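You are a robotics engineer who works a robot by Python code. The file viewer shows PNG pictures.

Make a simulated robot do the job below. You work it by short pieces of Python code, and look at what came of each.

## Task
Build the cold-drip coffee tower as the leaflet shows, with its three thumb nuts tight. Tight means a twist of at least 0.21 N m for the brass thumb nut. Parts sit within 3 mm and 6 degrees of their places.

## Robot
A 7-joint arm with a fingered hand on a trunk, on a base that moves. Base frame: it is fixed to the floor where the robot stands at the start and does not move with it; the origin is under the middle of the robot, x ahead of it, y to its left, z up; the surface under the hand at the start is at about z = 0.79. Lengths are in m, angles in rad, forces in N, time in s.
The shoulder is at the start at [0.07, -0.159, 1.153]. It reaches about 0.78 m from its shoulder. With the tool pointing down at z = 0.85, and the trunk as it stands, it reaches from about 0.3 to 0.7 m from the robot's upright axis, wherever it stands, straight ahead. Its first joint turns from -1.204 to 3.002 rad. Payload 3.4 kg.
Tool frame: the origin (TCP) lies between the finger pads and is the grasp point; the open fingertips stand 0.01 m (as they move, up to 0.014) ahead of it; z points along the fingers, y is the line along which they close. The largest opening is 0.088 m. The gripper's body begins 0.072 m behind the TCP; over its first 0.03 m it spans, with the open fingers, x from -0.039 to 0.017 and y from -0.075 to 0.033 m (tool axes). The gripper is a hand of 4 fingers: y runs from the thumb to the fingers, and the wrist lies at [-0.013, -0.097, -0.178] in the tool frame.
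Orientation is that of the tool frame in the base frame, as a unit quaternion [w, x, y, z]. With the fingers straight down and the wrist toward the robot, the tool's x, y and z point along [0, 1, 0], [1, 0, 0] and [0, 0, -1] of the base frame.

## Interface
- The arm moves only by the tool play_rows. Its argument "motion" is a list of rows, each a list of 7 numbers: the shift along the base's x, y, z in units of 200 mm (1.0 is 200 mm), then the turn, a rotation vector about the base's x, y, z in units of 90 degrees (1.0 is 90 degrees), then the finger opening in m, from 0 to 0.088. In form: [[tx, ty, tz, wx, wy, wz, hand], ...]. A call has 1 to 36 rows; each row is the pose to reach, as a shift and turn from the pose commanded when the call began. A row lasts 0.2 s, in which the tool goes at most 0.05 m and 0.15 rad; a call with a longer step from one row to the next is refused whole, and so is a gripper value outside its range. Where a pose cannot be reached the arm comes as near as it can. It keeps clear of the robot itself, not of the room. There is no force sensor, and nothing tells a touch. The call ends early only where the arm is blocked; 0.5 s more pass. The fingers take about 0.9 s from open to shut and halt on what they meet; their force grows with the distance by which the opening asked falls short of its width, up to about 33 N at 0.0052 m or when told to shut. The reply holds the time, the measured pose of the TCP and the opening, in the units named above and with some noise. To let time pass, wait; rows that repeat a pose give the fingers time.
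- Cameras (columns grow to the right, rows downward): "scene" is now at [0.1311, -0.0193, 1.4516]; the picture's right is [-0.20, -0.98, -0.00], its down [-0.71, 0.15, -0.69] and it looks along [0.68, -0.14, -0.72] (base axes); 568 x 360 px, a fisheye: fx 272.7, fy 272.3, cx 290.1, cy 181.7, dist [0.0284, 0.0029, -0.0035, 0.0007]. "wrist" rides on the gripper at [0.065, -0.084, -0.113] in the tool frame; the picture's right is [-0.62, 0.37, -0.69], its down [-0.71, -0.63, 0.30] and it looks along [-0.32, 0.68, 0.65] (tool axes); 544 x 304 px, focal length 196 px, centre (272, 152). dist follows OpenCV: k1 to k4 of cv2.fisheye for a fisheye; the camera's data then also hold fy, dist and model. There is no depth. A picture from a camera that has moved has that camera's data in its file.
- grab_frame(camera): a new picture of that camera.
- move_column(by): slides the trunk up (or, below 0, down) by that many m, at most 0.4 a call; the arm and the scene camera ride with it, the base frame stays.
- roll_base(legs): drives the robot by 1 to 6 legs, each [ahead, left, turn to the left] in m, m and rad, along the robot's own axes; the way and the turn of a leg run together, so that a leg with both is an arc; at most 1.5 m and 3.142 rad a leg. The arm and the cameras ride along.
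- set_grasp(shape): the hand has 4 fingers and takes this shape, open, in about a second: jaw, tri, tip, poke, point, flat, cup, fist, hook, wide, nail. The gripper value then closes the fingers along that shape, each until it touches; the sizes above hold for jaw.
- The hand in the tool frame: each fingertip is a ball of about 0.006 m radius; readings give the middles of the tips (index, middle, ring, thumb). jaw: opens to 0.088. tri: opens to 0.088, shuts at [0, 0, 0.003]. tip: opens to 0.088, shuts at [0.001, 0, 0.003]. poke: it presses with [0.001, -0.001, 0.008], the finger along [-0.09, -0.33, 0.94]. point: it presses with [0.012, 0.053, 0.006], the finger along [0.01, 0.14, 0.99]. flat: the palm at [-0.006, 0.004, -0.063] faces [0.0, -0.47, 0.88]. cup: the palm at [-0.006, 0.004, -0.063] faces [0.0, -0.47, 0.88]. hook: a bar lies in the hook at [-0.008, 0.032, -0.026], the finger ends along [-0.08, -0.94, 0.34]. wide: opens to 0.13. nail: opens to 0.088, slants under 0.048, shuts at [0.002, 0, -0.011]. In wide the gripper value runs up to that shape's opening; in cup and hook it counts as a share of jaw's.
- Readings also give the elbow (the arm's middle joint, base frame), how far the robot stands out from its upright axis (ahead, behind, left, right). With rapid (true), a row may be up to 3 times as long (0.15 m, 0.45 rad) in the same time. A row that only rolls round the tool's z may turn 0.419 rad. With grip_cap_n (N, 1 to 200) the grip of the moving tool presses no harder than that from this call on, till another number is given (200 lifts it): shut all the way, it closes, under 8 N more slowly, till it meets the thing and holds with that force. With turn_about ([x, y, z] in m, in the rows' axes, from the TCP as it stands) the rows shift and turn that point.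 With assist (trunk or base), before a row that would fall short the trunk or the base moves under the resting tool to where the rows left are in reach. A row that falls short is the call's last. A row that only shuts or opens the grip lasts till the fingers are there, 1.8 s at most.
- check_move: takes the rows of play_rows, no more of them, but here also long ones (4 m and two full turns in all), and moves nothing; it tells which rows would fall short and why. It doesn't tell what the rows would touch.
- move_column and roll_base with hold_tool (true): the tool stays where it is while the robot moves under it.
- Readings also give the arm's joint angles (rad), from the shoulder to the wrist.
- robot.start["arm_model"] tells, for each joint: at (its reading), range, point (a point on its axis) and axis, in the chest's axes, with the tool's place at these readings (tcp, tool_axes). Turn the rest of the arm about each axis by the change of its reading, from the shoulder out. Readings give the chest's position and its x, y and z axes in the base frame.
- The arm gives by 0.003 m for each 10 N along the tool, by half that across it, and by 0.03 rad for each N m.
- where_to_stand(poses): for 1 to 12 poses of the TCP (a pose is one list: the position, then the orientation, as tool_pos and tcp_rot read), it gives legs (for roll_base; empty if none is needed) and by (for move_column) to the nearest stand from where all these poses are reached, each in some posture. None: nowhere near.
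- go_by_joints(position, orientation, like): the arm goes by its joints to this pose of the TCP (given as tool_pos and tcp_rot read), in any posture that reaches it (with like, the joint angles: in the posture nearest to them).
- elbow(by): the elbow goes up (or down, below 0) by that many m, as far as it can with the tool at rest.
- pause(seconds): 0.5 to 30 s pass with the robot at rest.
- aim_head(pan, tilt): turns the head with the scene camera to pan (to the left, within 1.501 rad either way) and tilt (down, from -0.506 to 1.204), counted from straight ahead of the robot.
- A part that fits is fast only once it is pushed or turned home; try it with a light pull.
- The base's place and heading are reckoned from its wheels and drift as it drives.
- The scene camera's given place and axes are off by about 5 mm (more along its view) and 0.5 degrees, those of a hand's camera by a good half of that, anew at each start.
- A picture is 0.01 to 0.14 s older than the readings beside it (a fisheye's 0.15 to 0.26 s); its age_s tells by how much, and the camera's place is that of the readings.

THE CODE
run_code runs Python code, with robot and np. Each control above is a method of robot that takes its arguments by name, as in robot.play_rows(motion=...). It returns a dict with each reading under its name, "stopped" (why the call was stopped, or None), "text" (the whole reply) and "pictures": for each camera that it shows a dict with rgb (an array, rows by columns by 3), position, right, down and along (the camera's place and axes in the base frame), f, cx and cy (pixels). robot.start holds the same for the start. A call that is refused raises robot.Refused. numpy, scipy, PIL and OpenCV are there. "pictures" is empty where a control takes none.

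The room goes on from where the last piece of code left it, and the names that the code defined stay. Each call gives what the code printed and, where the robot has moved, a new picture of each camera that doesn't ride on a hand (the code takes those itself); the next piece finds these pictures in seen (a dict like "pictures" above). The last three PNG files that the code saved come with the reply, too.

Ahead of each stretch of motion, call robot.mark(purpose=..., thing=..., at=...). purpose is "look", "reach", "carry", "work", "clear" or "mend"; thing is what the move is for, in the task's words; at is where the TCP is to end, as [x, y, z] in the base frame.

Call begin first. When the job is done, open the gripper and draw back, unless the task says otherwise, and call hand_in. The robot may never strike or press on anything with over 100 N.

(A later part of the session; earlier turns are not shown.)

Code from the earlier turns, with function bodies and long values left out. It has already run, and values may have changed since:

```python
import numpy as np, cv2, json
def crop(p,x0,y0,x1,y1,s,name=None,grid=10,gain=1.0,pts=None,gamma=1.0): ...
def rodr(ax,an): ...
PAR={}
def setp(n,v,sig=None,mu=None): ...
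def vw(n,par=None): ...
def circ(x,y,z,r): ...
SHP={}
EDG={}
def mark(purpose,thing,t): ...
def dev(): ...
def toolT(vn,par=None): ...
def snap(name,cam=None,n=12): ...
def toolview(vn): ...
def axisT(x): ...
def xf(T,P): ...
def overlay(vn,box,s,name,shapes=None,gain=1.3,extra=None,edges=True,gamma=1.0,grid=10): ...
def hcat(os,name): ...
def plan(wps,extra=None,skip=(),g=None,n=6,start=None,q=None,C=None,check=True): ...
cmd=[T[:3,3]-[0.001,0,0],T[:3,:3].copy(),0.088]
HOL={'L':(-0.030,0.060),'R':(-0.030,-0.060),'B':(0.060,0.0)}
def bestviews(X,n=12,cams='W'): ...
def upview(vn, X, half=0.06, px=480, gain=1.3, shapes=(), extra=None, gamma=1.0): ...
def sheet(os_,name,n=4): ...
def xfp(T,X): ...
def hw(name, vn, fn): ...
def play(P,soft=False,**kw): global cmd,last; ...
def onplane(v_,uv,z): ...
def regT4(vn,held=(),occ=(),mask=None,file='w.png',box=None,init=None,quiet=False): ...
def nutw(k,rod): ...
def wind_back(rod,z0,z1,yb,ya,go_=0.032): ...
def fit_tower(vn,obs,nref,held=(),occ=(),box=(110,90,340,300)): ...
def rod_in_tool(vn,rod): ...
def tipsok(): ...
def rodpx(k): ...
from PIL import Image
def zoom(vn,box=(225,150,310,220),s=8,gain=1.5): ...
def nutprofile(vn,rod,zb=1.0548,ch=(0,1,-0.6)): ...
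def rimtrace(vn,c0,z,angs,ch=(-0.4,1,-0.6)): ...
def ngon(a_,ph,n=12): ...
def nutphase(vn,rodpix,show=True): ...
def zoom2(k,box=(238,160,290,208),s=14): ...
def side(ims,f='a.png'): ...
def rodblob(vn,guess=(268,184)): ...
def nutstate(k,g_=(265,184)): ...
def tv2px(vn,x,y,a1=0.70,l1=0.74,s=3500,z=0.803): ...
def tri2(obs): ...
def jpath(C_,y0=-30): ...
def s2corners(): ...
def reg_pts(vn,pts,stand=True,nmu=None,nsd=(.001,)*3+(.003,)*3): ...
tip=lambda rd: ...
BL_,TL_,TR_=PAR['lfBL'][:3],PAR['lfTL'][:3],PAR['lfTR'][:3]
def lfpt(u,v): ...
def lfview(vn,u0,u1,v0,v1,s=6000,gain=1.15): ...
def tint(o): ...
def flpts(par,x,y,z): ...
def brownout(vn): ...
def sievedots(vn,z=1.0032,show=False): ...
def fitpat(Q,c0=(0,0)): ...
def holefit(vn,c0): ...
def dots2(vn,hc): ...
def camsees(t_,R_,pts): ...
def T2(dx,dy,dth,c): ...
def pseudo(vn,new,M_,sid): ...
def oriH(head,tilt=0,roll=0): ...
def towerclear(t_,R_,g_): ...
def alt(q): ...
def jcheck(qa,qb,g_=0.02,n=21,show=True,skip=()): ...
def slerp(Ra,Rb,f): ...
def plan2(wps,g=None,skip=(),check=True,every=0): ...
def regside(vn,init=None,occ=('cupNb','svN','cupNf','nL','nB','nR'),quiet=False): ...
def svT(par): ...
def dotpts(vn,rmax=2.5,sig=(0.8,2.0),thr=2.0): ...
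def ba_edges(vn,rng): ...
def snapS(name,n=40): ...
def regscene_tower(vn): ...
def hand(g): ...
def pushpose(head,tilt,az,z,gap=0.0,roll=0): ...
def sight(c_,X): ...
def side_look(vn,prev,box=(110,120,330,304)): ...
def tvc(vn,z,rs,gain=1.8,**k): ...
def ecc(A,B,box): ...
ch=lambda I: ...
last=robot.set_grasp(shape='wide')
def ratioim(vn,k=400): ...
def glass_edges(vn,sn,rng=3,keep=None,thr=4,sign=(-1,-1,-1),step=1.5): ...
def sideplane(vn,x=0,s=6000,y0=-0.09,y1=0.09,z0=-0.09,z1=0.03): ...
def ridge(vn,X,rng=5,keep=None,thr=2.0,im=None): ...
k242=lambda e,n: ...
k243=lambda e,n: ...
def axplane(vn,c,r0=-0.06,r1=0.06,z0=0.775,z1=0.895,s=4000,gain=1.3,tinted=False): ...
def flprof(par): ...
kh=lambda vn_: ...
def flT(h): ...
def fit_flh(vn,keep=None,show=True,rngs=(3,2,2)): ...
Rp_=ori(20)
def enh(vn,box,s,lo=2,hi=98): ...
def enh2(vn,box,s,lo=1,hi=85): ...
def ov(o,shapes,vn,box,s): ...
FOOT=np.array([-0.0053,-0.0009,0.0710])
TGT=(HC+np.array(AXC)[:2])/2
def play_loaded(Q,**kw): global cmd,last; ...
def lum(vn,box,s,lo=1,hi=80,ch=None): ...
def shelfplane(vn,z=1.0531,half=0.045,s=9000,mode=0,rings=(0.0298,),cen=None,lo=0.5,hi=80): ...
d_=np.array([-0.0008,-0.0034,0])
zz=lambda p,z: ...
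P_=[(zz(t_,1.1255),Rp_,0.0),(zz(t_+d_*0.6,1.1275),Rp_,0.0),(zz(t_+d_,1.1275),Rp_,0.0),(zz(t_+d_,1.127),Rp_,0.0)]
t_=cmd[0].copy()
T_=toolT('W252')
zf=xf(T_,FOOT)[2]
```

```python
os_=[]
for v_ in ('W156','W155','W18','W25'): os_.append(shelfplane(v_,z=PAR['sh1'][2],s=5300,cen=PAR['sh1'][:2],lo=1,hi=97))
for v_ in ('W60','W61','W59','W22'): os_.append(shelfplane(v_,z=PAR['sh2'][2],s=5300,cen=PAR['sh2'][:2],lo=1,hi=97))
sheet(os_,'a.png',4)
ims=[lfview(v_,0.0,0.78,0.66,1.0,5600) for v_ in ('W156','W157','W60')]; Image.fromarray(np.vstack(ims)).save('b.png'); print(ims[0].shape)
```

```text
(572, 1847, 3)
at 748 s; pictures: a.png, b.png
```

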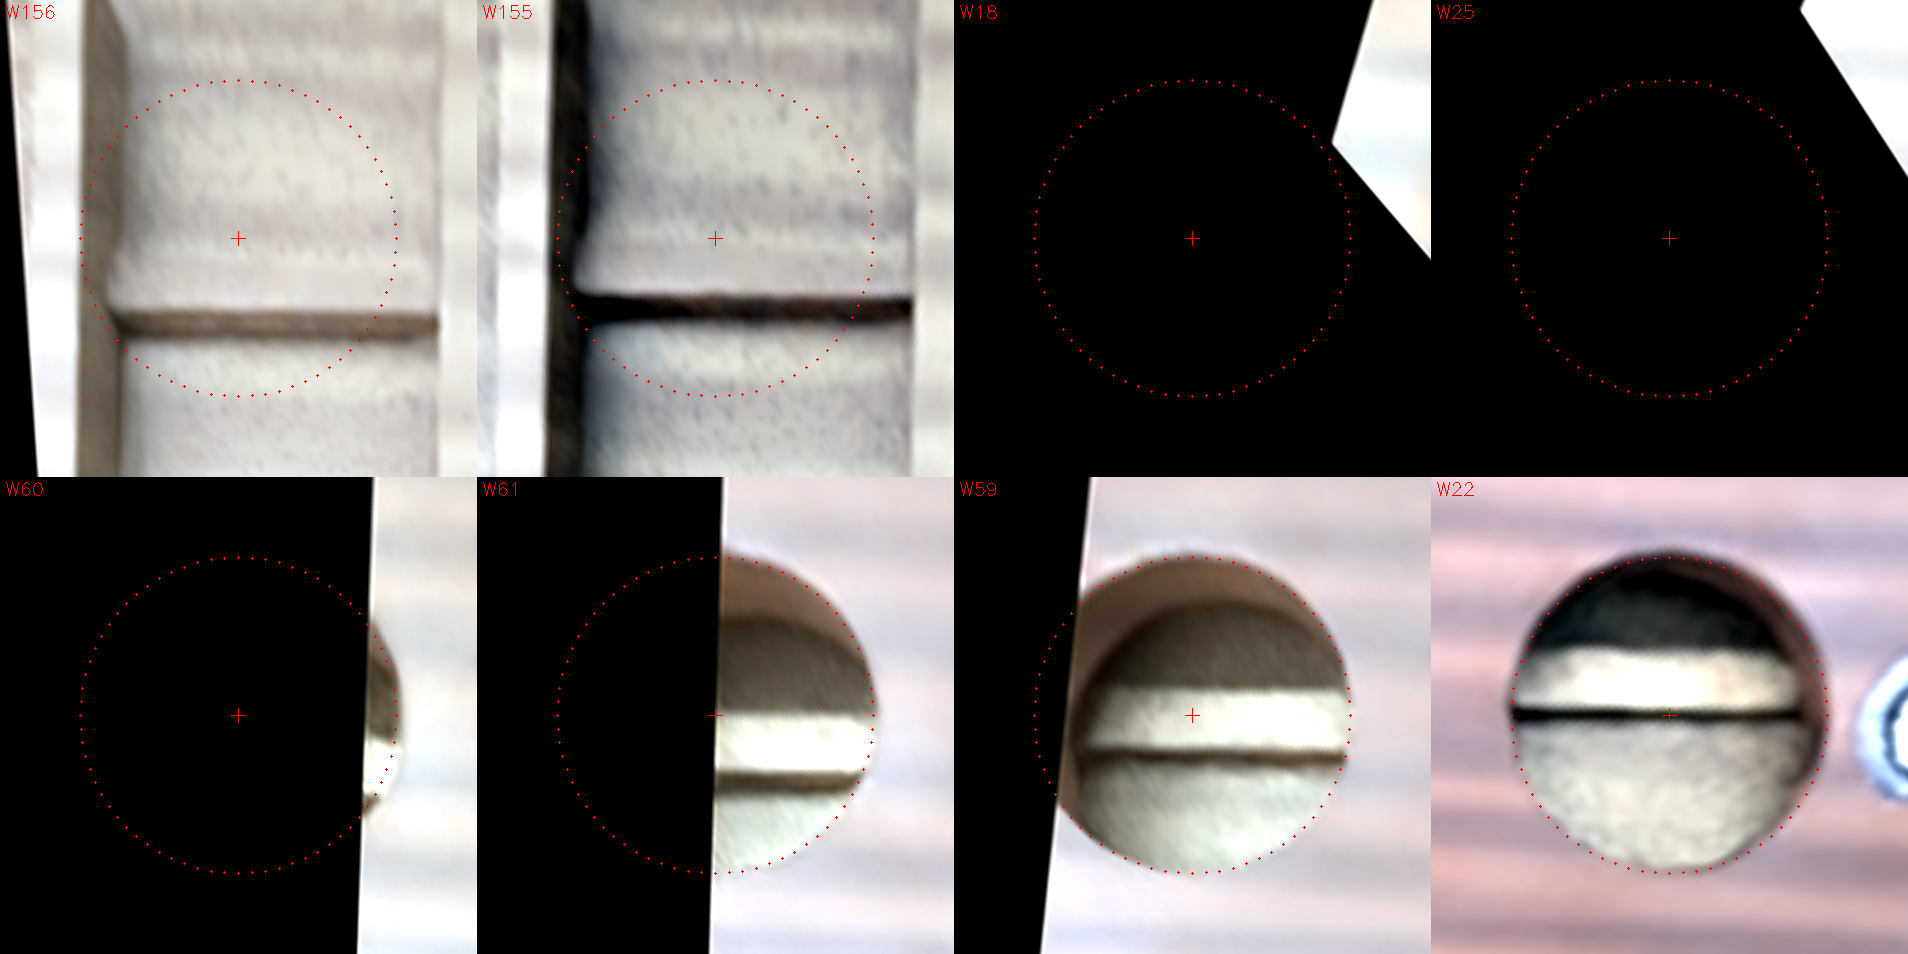

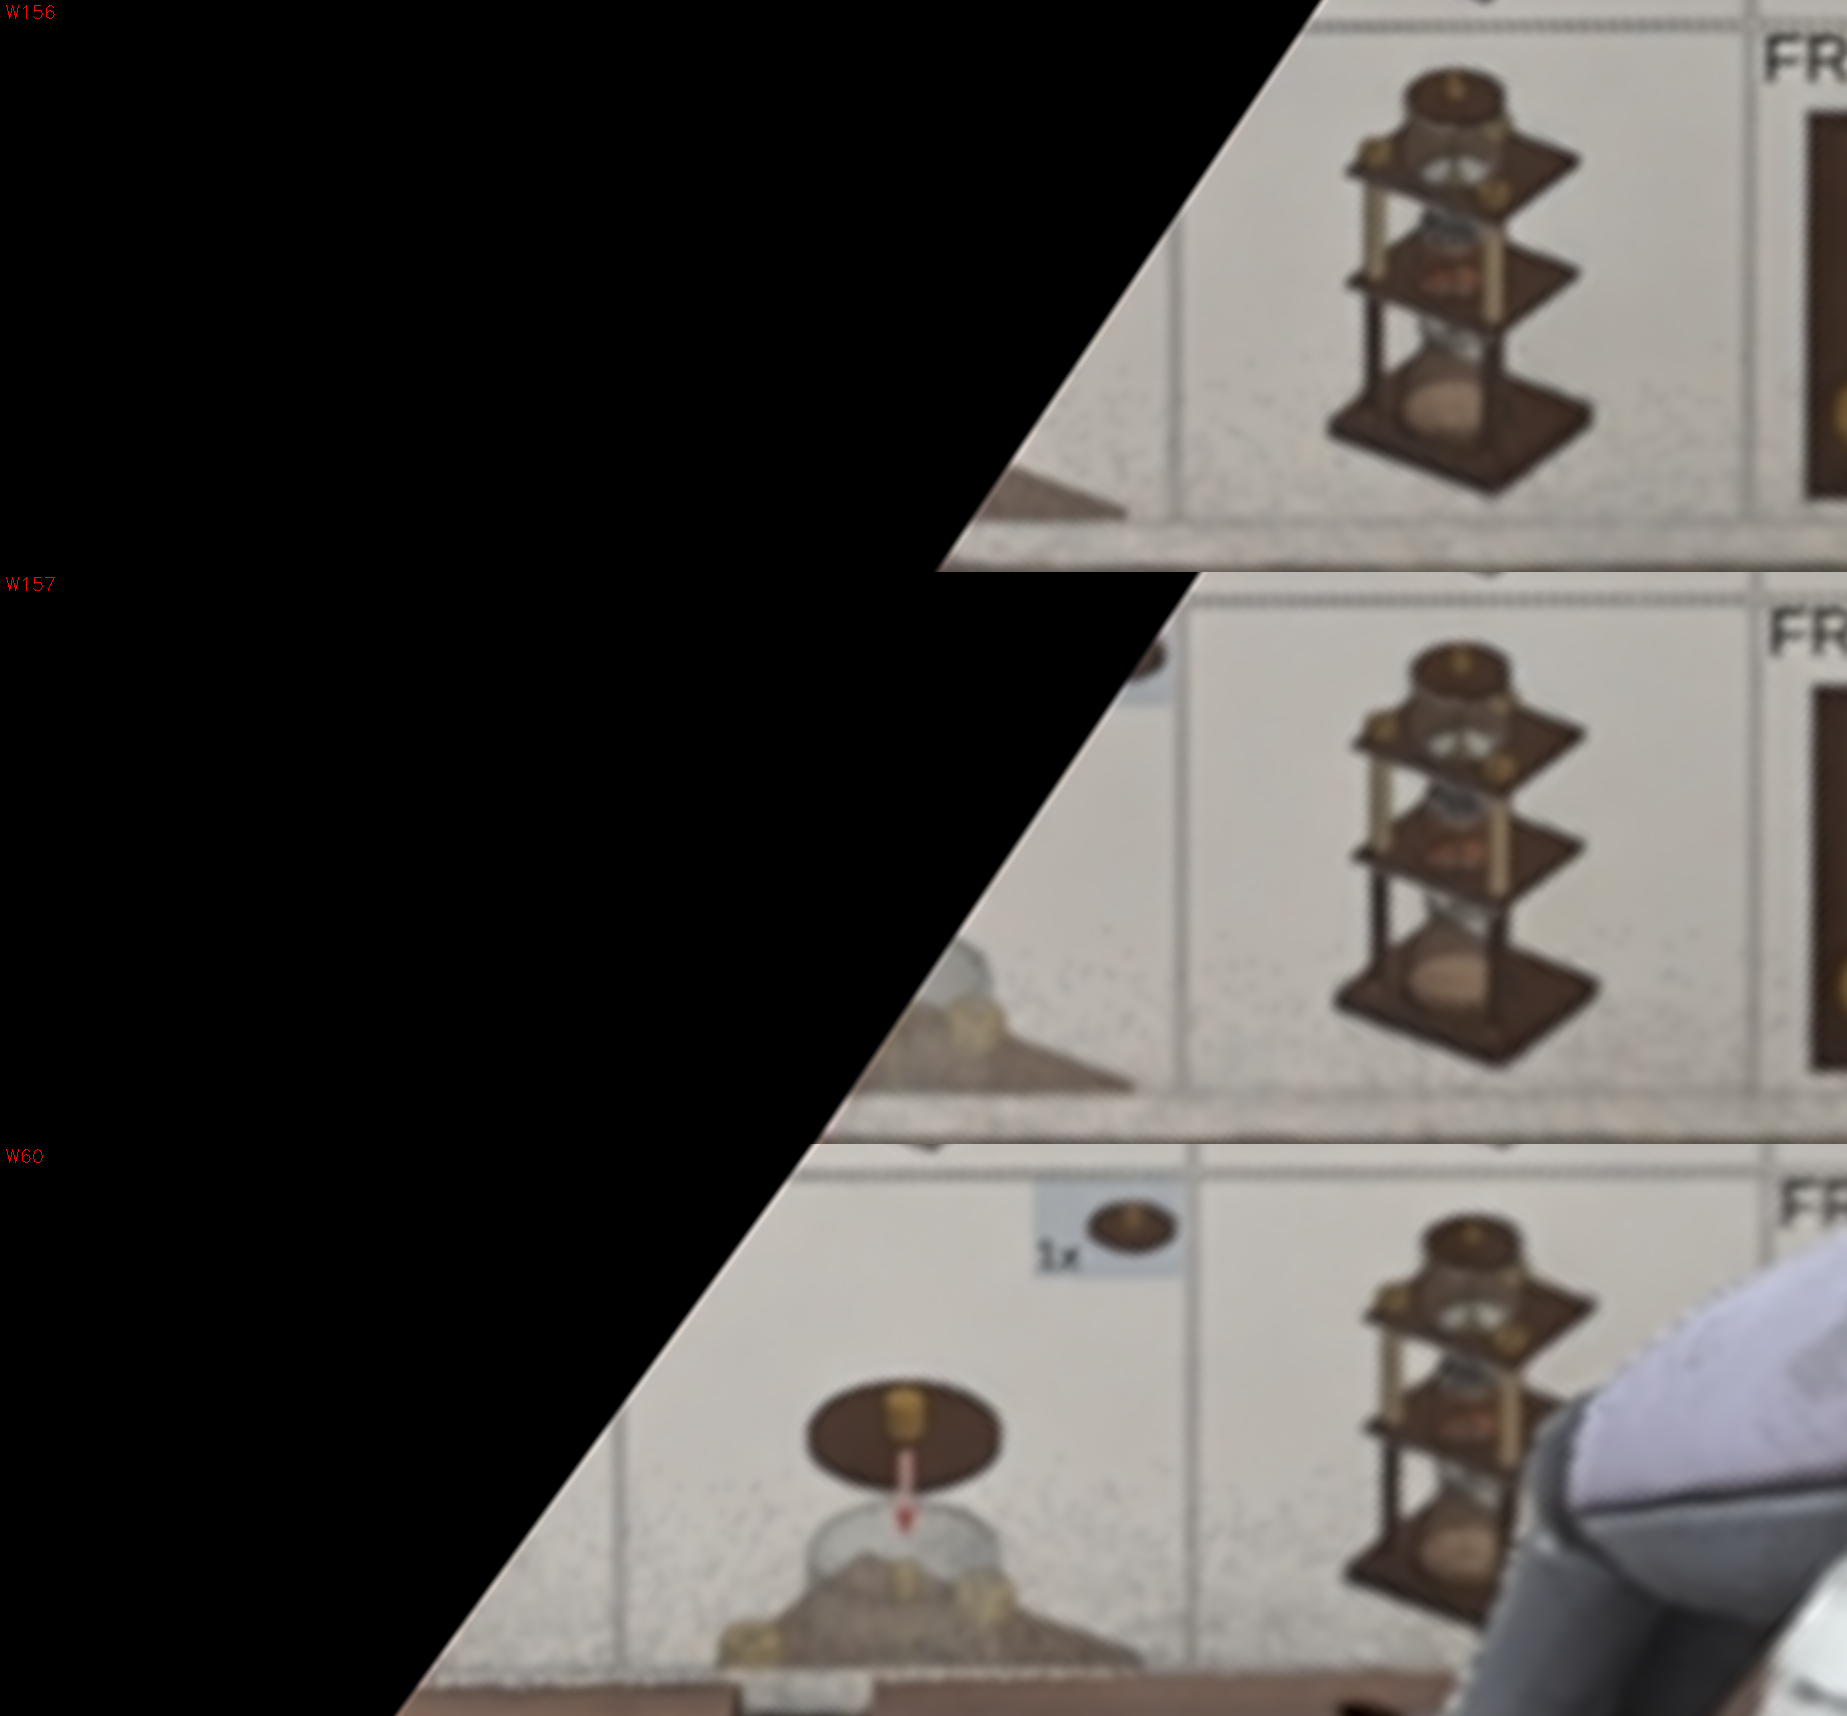

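```python
bv=[b for b in bestviews(PAR['sh1'][:3],80) if int(b[1][1:])<=64]; print(bv)
sheet([shelfplane(b[1],z=PAR['sh1'][2],s=5300,cen=PAR['sh1'][:2],lo=1,hi=97) for b in bv[:8]],'a.png',4)
for k,(e_,n_) in EDG.items():
    if k[1] in('sh1.big','sh2.big') and len(e_)>15:
        nm=k[1][:3]; X_=onplane(vw(k[0]),e_,PAR[nm][2])[:,:2]; A_=np.c_[2*X_,np.ones(len(X_))]; c_=np.linalg.lstsq(A_,(X_**2).sum(1),rcond=None)[0]; print(k,len(e_),'r %.1f'%(1000*np.sqrt(c_[2]+c_[0]**2+c_[1]**2)))
```

```text
[(1.15, 'W59', -27, 49), (1.77, 'W22', -74, 40), (1.91, 'W47', 76, 21), (2.14, 'W58', 62, 24), (2.21, 'W40', 96, 17), (2.44, 'W57', 79, 12), (2.62, 'W46', 76, 48), (2.64, 'W43', 75, 47), (2.64, 'W44', 75, 47), (2.69, 'W45', 76, 48), (2.85, 'W39', 96, 42), (2.89, 'W38', 96, 43), (2.9, 'W37', 96, 43), (3.06, 'W50', 78, 39), (3.07, 'W52', 78, 39), (3.07, 'W53', 78, 38), (3.07, 'W56', 79, 40), (3.08, 'W51', 79, 39), (3.1, 'W49', 79, 40), (3.11, 'W55', 79, 40), (3.13, 'W54', 80, 40)]
('W59', 'sh1.big') 51 r 30.1
('W21', 'sh1.big') 16 r 28.4
('W22', 'sh1.big') 49 r 29.9
('W59', 'sh2.big') 81 r 30.1
('W21', 'sh2.big') 60 r 29.8
('W22', 'sh2.big') 78 r 29.9
('W60', 'sh1.big') 19 r 30.5
('W60', 'sh2.big') 20 r 31.4
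('W137', 'sh2.big') 42 r 30.2
('W138', 'sh2.big') 20 r 30.3
at 748 s; pictures: a.png
```

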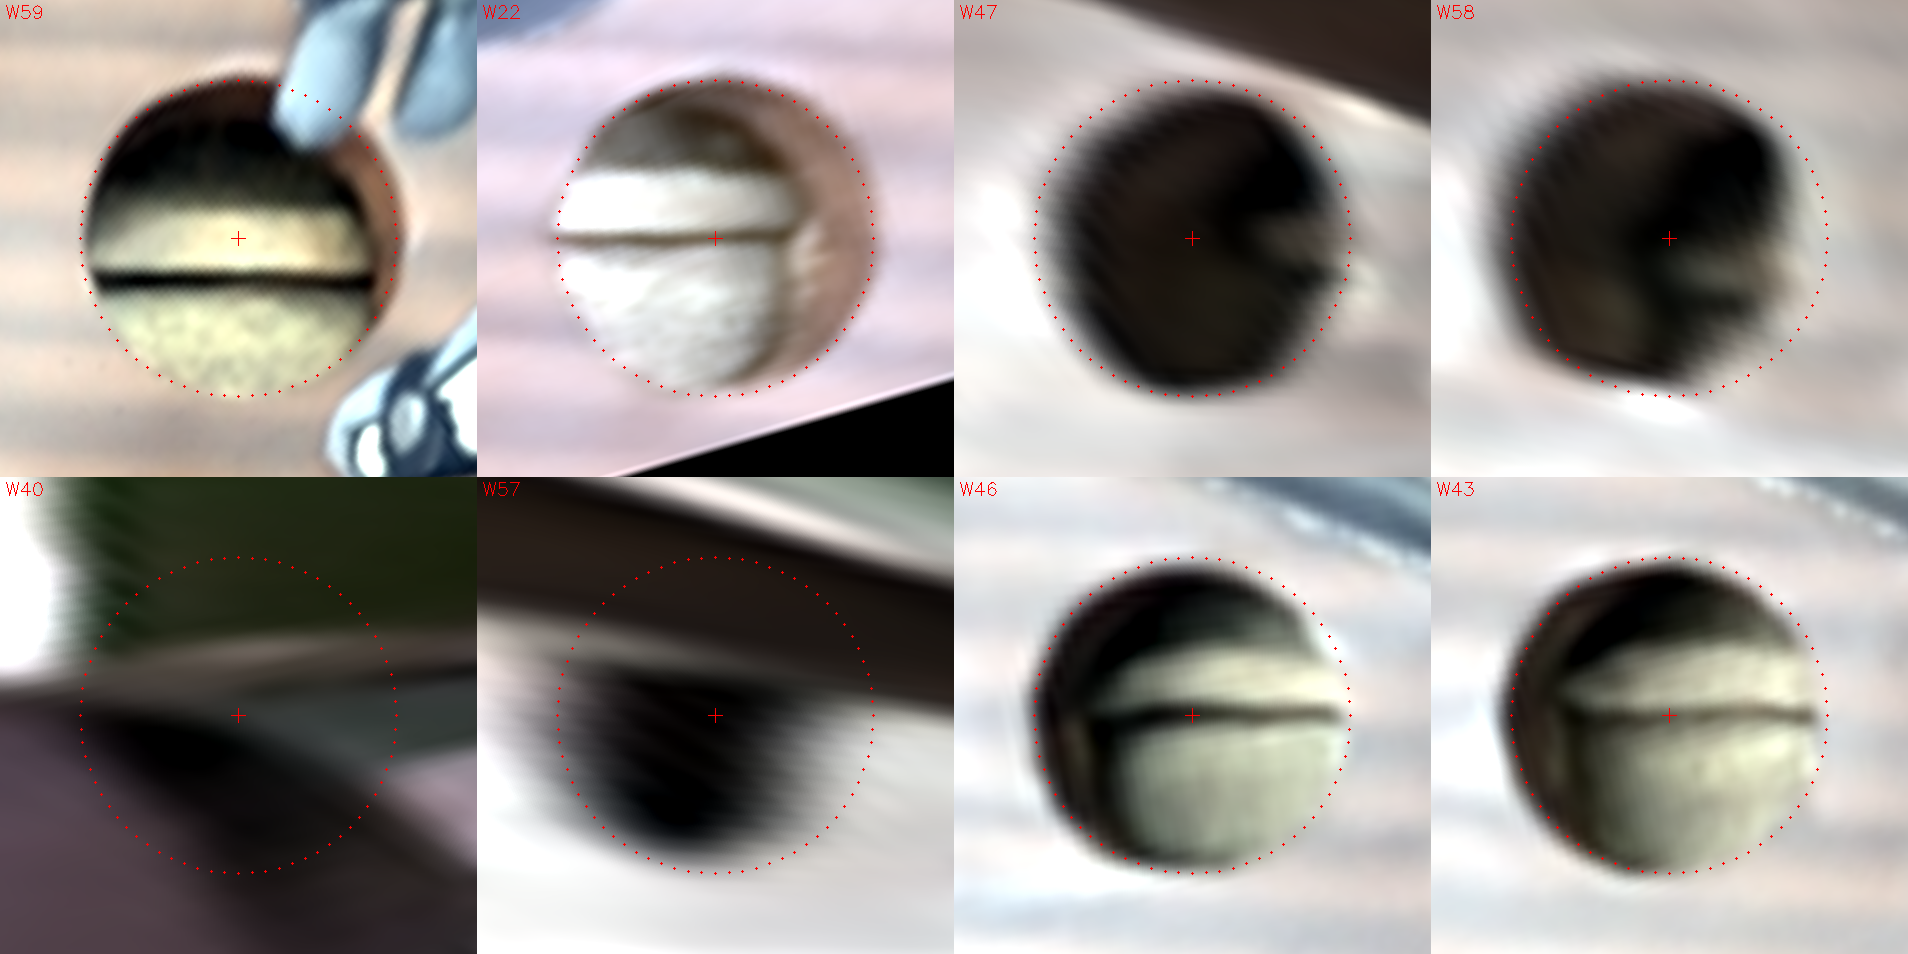

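```python
FOOT2=np.array([-0.0024,0.0003,0.0708]); OFFT=np.array([-0.0009,0.0040,-0.0002]); Z0=1.0531
az=lambda d:np.array([np.cos(np.radians(d)),np.sin(np.radians(d)),0.])
def footpose(e_,dz,th,u=az(200),hi=az(40)):
    R_=rodr(np.cross([0,0,1.],u),np.radians(th))@Rp_; return (np.r_[TGT,Z0+dz*0.001]+hi*e_*0.001-R_@FOOT2-OFFT,R_,0.0)
seq=[(0,1.5,0),(0.8,4.2,2),(1.6,5.2,4.5),(2,5,6),(2,3.5,6),(2,2,6),(1.6,0.7,6),(0.8,-0.5,6),(0,-1.7,6),(-0.6,-2.9,6),(-0.6,-4.1,5.5),(-0.3,-5.3,4.5),(-0.3,-5.3,4.5)]
P_=[footpose(*s_) for s_ in seq]; print([p[0].round(4).tolist() for p in P_[:4]],cmd[0]); plan(P_,g=0.08)
mark('mend','glass flask',P_[-1][0])
play(P_,grip_cap_n=7); T_=dev(); print(last['fingertips'])
snap('W253',n=30); hw('flW','W253',lambda par:SHP['flH'][1](par))
o_=regT4('W253',held=['flW'],occ=['qL','qB','qR'],box=(110,110,330,304),init=PAR['n_W251'].copy(),file=None)
T_=toolT('W253'); print('foot',xf(T_,FOOT2),(xf(T_,FOOT2)[:2]-TGT)*1000)
zf=xf(T_,FOOT2)[2]
sheet([shelfplane('W253',z=z_,mode=m_,s=7000,rings=(0.0298,0.0263)) for z_ in (1.0531,zf) for m_ in (0,1)],'a.png',2)
```

```text
[[0.5963, -0.1027, 1.1256], [0.5945, -0.103, 1.1282], [0.5923, -0.1036, 1.1291], [0.5908, -0.1039, 1.1287]] [ 0.59609419 -0.10246495  1.12      ]
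[('fing/rodB', 44.1), ('thumb/nutR', 44.1), ('fing/nutB', 46.2), ('thumb/rodR', 46.8), ('thumb/shelfB', 54.0), ('fing/shelfB', 62.2)] | margin [0.22 0.66 1.8  0.35 1.09 1.39 1.06] | q [ 2.73  0.26  0.7   2.15  1.58  0.51 -1.71] sw 27 | every row is in reach
t 751.6 pos [ 0.5902 -0.1026  1.1184] err mm [-0.6  2.2 -0.2] mrad [ 3. -4.  3.] open 0.0801 stopped None
  actual [ 0.5909 -0.1026  1.1181] dev mm [ 0.1  2.2 -0.5] mrad [ 2.2 -3.2  2.2]
[[0.0046, 0.0485, 0.0026], [-0.0091, 0.0453, 0.0036], [-0.0231, 0.0425, 0.0002], [-0.0001, -0.0467, 0.0015]]
('W253', 'ltrodL') 26 mean -0.16 mad 0.19; ('W253', 'ltrodR') 31 mean 0.02 mad 0.23; ('W253', 'sw.box') 54 mean 0.03 mad 0.22; ('W253', 's2.top') 97 mean 0.02 mad 0.15; ('W253', 's2.box') 98 mean -0.22 mad 0.35; ('W253', 's2.big') 15 mean 0.27 mad 0.39; 
inl [np.int64(302), np.int64(300)] n [-2.5  0.4 -1.1  6.7  5.9 -5.5] tool-cmd [-1.1  3.4 -0.8]
foot [ 0.59681678 -0.10161585  1.04725575] [ 0.35620624 -0.77241834]
at 752 s; pictures: scene, a.png
```

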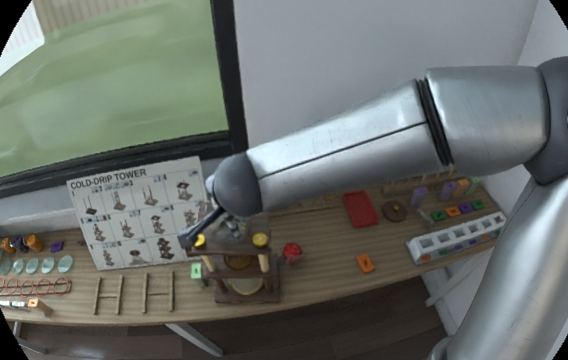

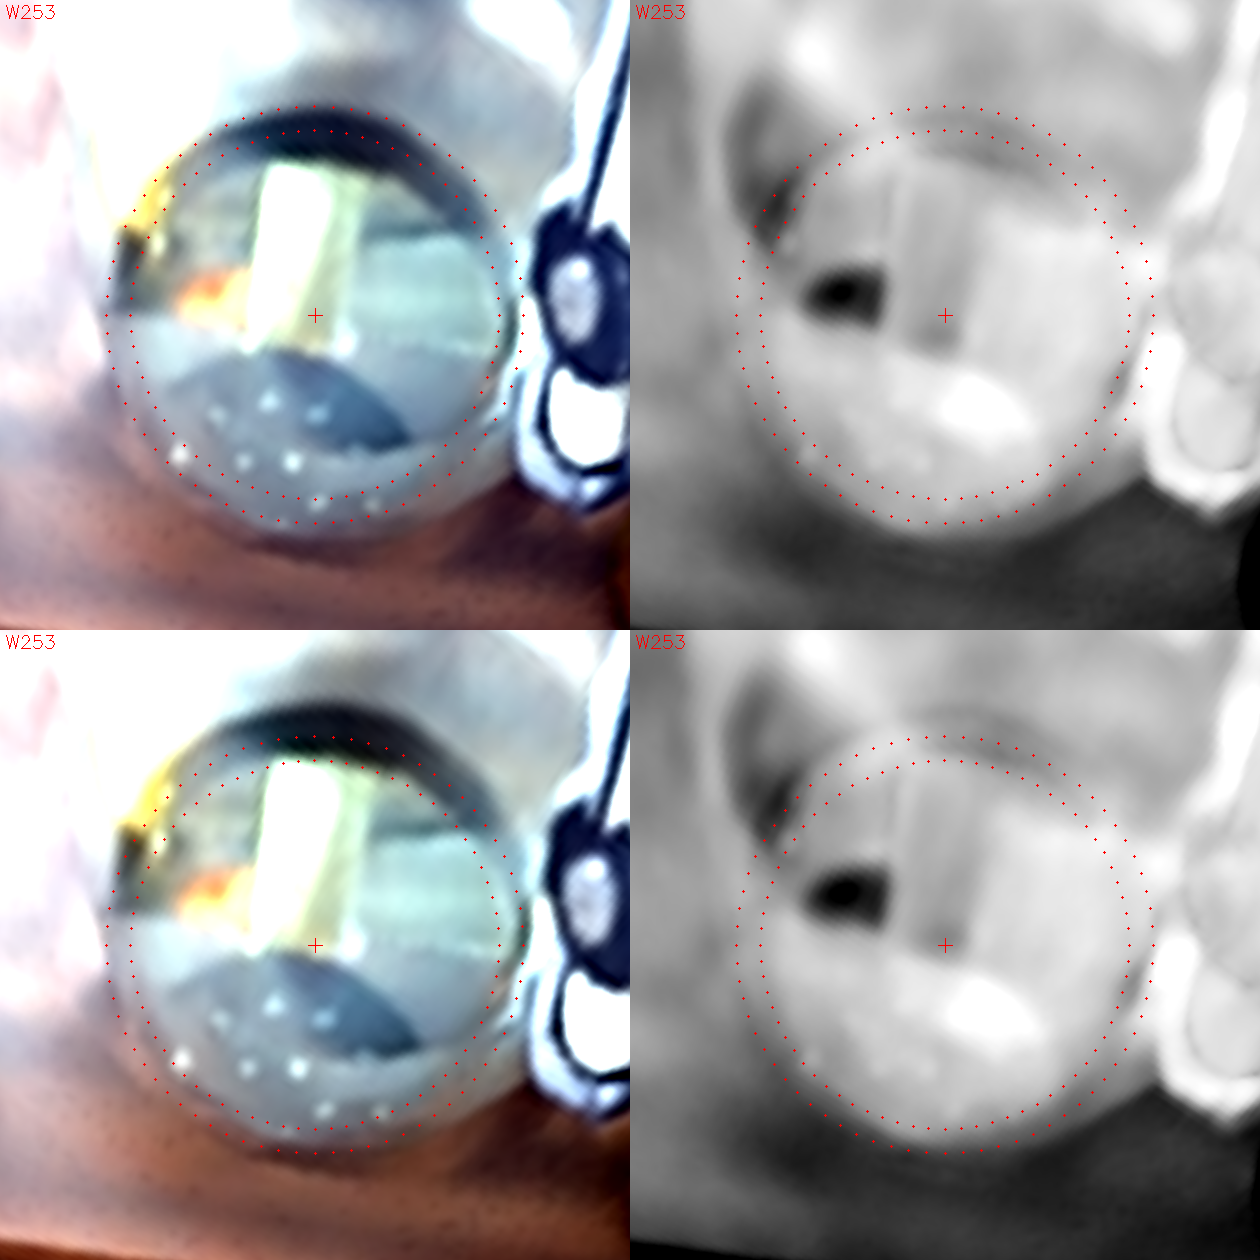

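```python
ax_=np.array([-0.0022,-0.0004,-0.0708]); ax_/=np.linalg.norm(ax_); aw=Rp_@ax_; c_=np.cross(aw,[0,0,1.]); Rup=rodr(c_/np.linalg.norm(c_),np.arcsin(np.linalg.norm(c_)))@Rp_
OFFT=np.array([-0.0008,0.0034,-0.0005]); Rt0=cmd[1].copy()
def fp2(dz,f): R_=slerp(Rt0,Rup,f); return (np.r_[TGT,Z0+dz*0.001]-R_@FOOT2-OFFT,R_,0.0)
P_=[fp2(*s_) for s_ in [(-6.8,0.25),(-8.5,0.55),(-10.5,0.85),(-12.5,1),(-14.5,1),(-16,1),(-17,1),(-17,1)]]; print(P_[0][0],cmd[0])
mark('carry','glass flask',P_[-1][0]-[0,0,0.002])
play(P_,grip_cap_n=7); T_=dev(); print(last['fingertips'])
snap('W254',n=30); hw('flW','W254',lambda par:SHP['flH'][1](par))
o_=regT4('W254',held=['flW'],occ=['qL','qB','qR'],box=(110,110,330,304),init=PAR['n_W253'].copy(),file='a.png')
T_=toolT('W254'); print('foot',xf(T_,FOOT2),(xf(T_,FOOT2)[:2]-TGT)*1000); Image.fromarray(o_).save('a.png')
hcat([overlay(toolview(v_),(185,120,310,260),5,None,shapes=['flHr'],gain=1.1,edges=False) for v_ in ('W251','W253','W254')],'c.png')
```

```text
[ 0.59214787 -0.10296541  1.11744501] [ 0.59080897 -0.10478319  1.11855821]
t 753.8 pos [ 0.5954 -0.0976  1.1098] err mm [-0.3  2.3  2.5] mrad [ 2. -5.  1.] open 0.0805 stopped None
  actual [ 0.5956 -0.0973  1.1085] dev mm [-0.2  2.6  1.2] mrad [ 1.3 -4.5  1.8]
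[[0.0046, 0.0485, 0.0026], [-0.0102, 0.0452, 0.0035], [-0.0231, 0.0425, 0.0002], [-0.0001, -0.0479, 0.0025]]
('W254', 'ltrodL') 24 mean -0.10 mad 0.15; ('W254', 'ltrodR') 27 mean 0.27 mad 0.27; ('W254', 'sw.box') 50 mean 0.03 mad 0.15; ('W254', 's2.top') 86 mean -0.10 mad 0.15; ('W254', 's2.box') 87 mean -0.22 mad 0.32; 
inl [np.int64(263), np.int64(258)] n [-3.3 -0.6 -1.1  3.6  9.4 -5.9] tool-cmd [-1.4  4.5  0.9]
foot [ 0.59683174 -0.10008998  1.03756923] [0.37115916 0.75345286]
at 754 s; pictures: scene, a.png, c.png
```

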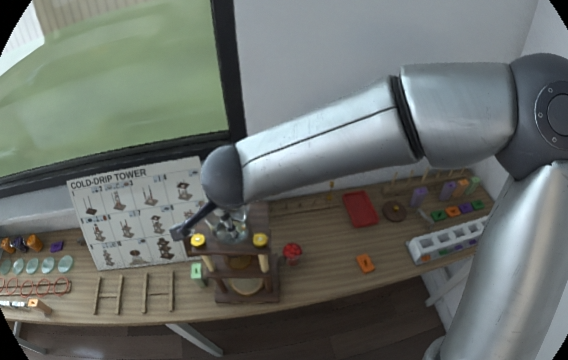

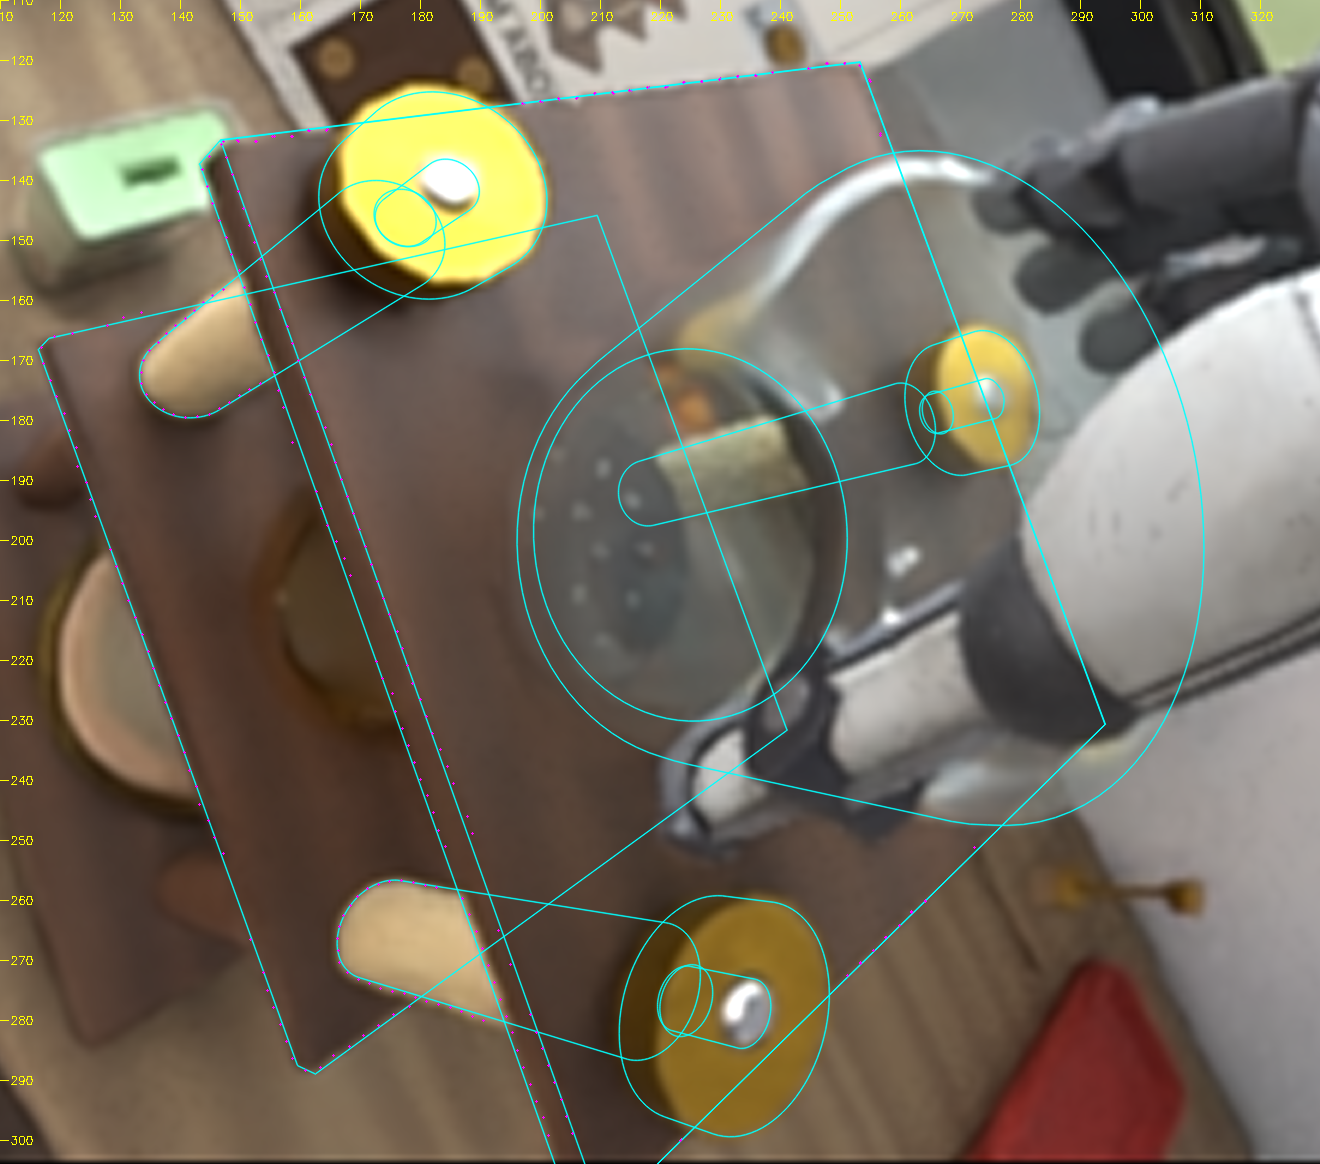

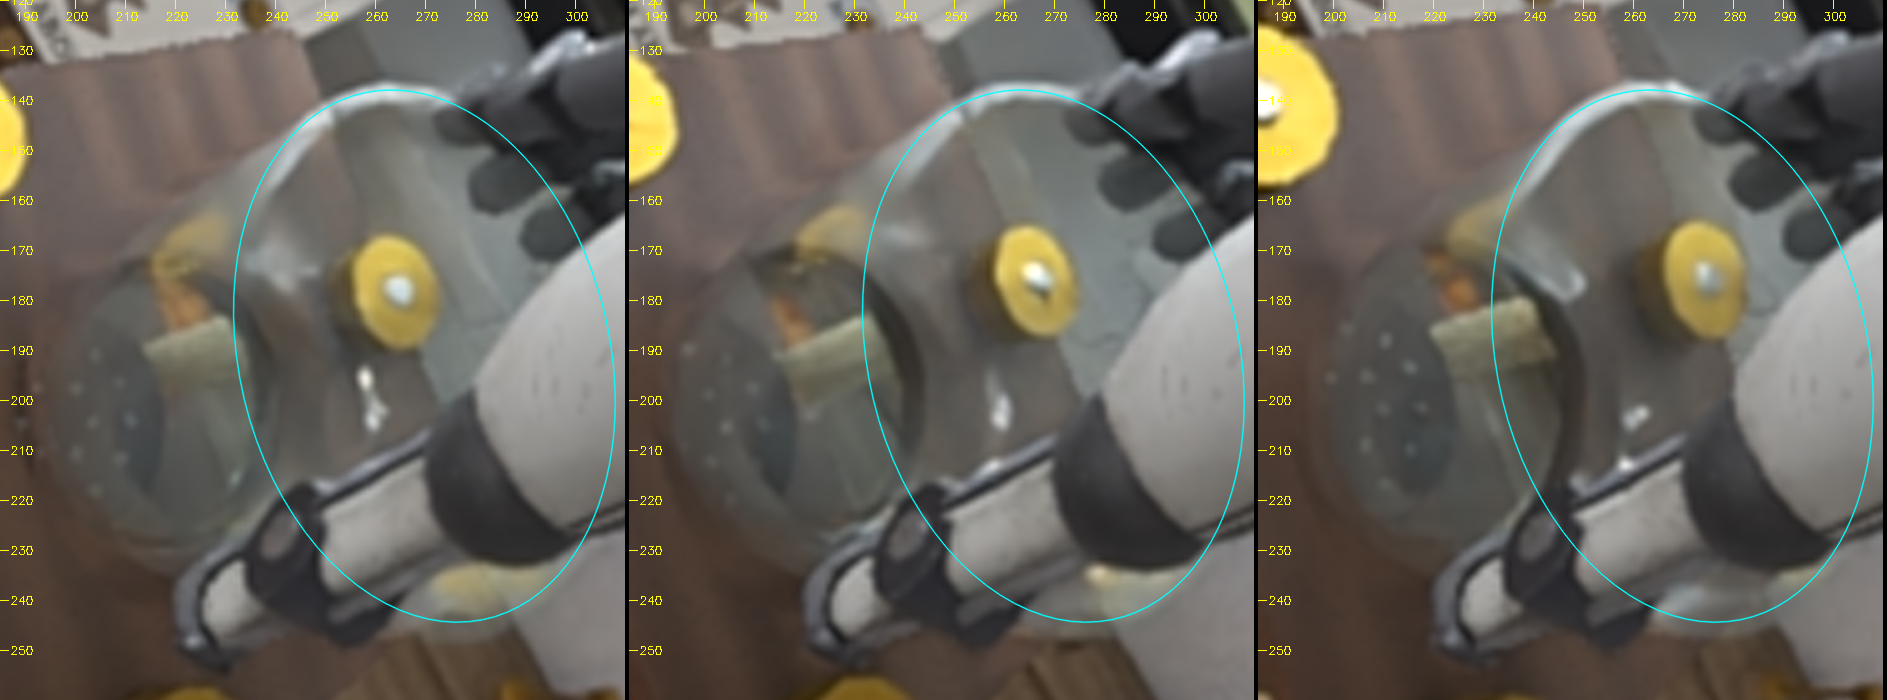

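```python
mark('clear','glass flask',cmd[0]+[0,0,0.05])
play([(cmd[0]+[0,0,0.0005],cmd[1],0.088),(cmd[0]+[0,0,0.001],cmd[1],0.104),(cmd[0]+[0,0,0.001],cmd[1],0.104)],grip_cap_n=7); dev(); print(last['fingertips'])
snap('W255',n=30); hw('flW','W255',lambda par:SHP['flH'][1](par))
o_=regT4('W255',held=['flW'],occ=['qL','qB','qR'],box=(110,110,330,304),init=PAR['n_W254'].copy(),file=None)
setp('flS',[*TGT,Z0-0.016,0,0],[0.005,0.005,0.004,0.05,0.05])
SHP['flSr']=(['flS'],lambda par:xfp(axisT(par['flS']),circ(0,0,*par['flq'])))
SHP['flSh']=(['flS'],lambda par:xfp(axisT(par['flS']),np.concatenate([circ(0,0,z,r) for r,z in flprof(par)[:-1]])))
hcat([overlay('W255',(180,115,325,265),6.5,None,shapes=['flSr','flSh','s2.big'],gain=1.2,edges=False),crop(vw('W255'),180,115,325,265,6.5,gain=1.3)],'a.png')
```

```text
t 755.2 pos [ 0.5931 -0.0971  1.1079] err mm [-2.6  2.8 -0.4] mrad [ 0. -4.  4.] open 0.104 stopped None
  actual [ 0.5941 -0.0974  1.1076] dev mm [-1.7  2.5 -0.7] mrad [ 1.6 -4.   3.3]
[[0.0045, 0.0574, -0.0028], [-0.0099, 0.0576, -0.0009], [-0.023, 0.0588, -0.0046], [0.0009, -0.0578, -0.0027]]
('W255', 'ltrodL') 25 mean 0.02 mad 0.10; ('W255', 'ltrodR') 28 mean 0.15 mad 0.15; ('W255', 'sw.box') 52 mean 0.03 mad 0.19; ('W255', 's2.top') 91 mean 0.03 mad 0.22; ('W255', 's2.box') 97 mean -0.10 mad 0.22; 
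inl [np.int64(275), np.int64(273)] n [-2.9 -0.3 -0.9  4.1  8.3 -5.6] tool-cmd [-2.7  4.  -1. ]
at 755 s; pictures: scene, a.png
```

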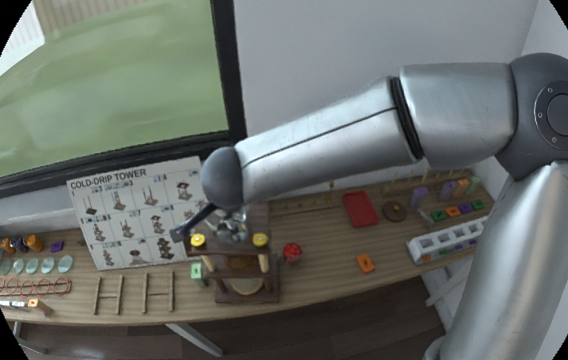

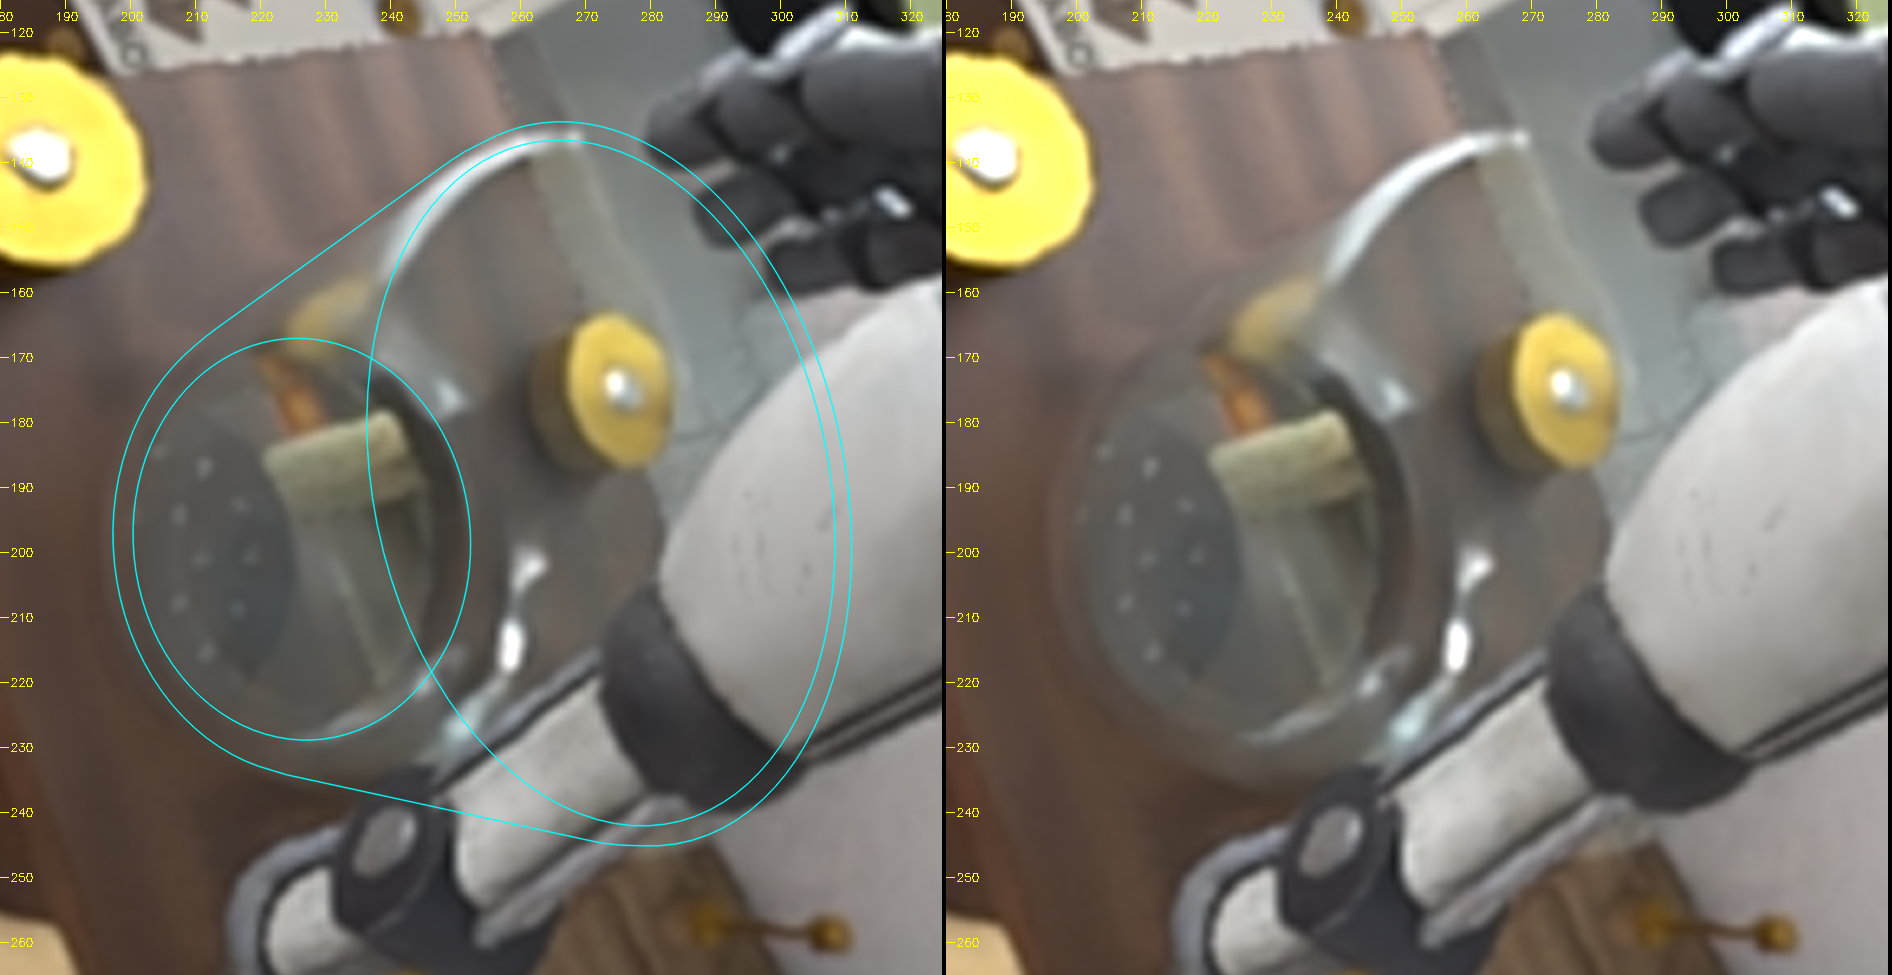

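```python
setp('vp',PAR['vknob'][:2],[0.004,0.004]); setp('vz',[0.8865,0.8715,0.007,0.002,0.8135,0.8105,0.0092],[0.003,0.003,0.001,0.0006,0.003,0.003,0.001])
SHP['vkn']=(['vp','vz'],lambda par:np.r_[circ(*par['vp'],par['vz'][0],par['vz'][2]),circ(*par['vp'],par['vz'][1],par['vz'][2])])
SHP['vst']=(['vp','vz'],lambda par:np.r_[circ(*par['vp'],par['vz'][1],par['vz'][3]),circ(*par['vp'],par['vz'][4],par['vz'][3])])
SHP['vdi']=(['vp','vz'],lambda par:np.r_[circ(*par['vp'],par['vz'][4],par['vz'][6]),circ(*par['vp'],par['vz'][5],par['vz'][6])])
print(bestviews(PAR['vknob'],40))
VV=['W79','W78','W6','W5','W9','W7','W110','W117','W15','W80','W4','W255']
sheet([upview(v_,PAR['vknob']-[0,0,0.035],0.055,470,1.3,shapes=['vkn','vdi']) for v_ in VV],'a.png')
```

```text
[(1.03, 'W79', -48, 26), (1.13, 'W78', -47, 33), (1.35, 'W110', -79, 49), (1.44, 'W5', -32, 9), (1.44, 'W6', -32, 7), (1.46, 'W7', -32, 14), (1.47, 'W8', -31, 6), (1.47, 'W9', -31, 7), (1.48, 'W10', -31, 9), (1.59, 'W4', -30, 23), (1.65, 'W80', -51, 47), (1.85, 'W237', -21, 34), (1.97, 'W103', -33, 21), (2.0, 'W3', -21, 34), (2.29, 'W92', -38, 10), (2.29, 'W93', -38, 10), (2.46, 'W199', -77, 38), (2.47, 'W198', -78, 38), (2.5, 'W204', -77, 38), (2.51, 'W185', -76, 40), (2.52, 'W1', -2, 39), (2.52, 'W2', -2, 39), (2.54, 'W207', -76, 37), (2.55, 'W234', -59, 37), (2.56, 'W12', -55, 7), (2.56, 'W235', -59, 37), (2.58, 'W107', -58, 44), (2.63, 'W196', -74, 36), (2.63, 'W197', -74, 36), (2.64, 'W1233', -57, 36), (2.64, 'W233', -58, 35), (2.69, 'W212', -71, 35), (2.7, 'W194', -71, 35), (2.7, 'W195', -71, 35), (2.7, 'W211', -71, 35), (2.7, 'W85', -54, 20), (2.74, 'W187', -53, 34), (2.75, 'W134', -52, 30), (2.75, 'W186', -53, 34), (2.75, 'W210', -68, 34)]
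at 755 s; pictures: a.png
```

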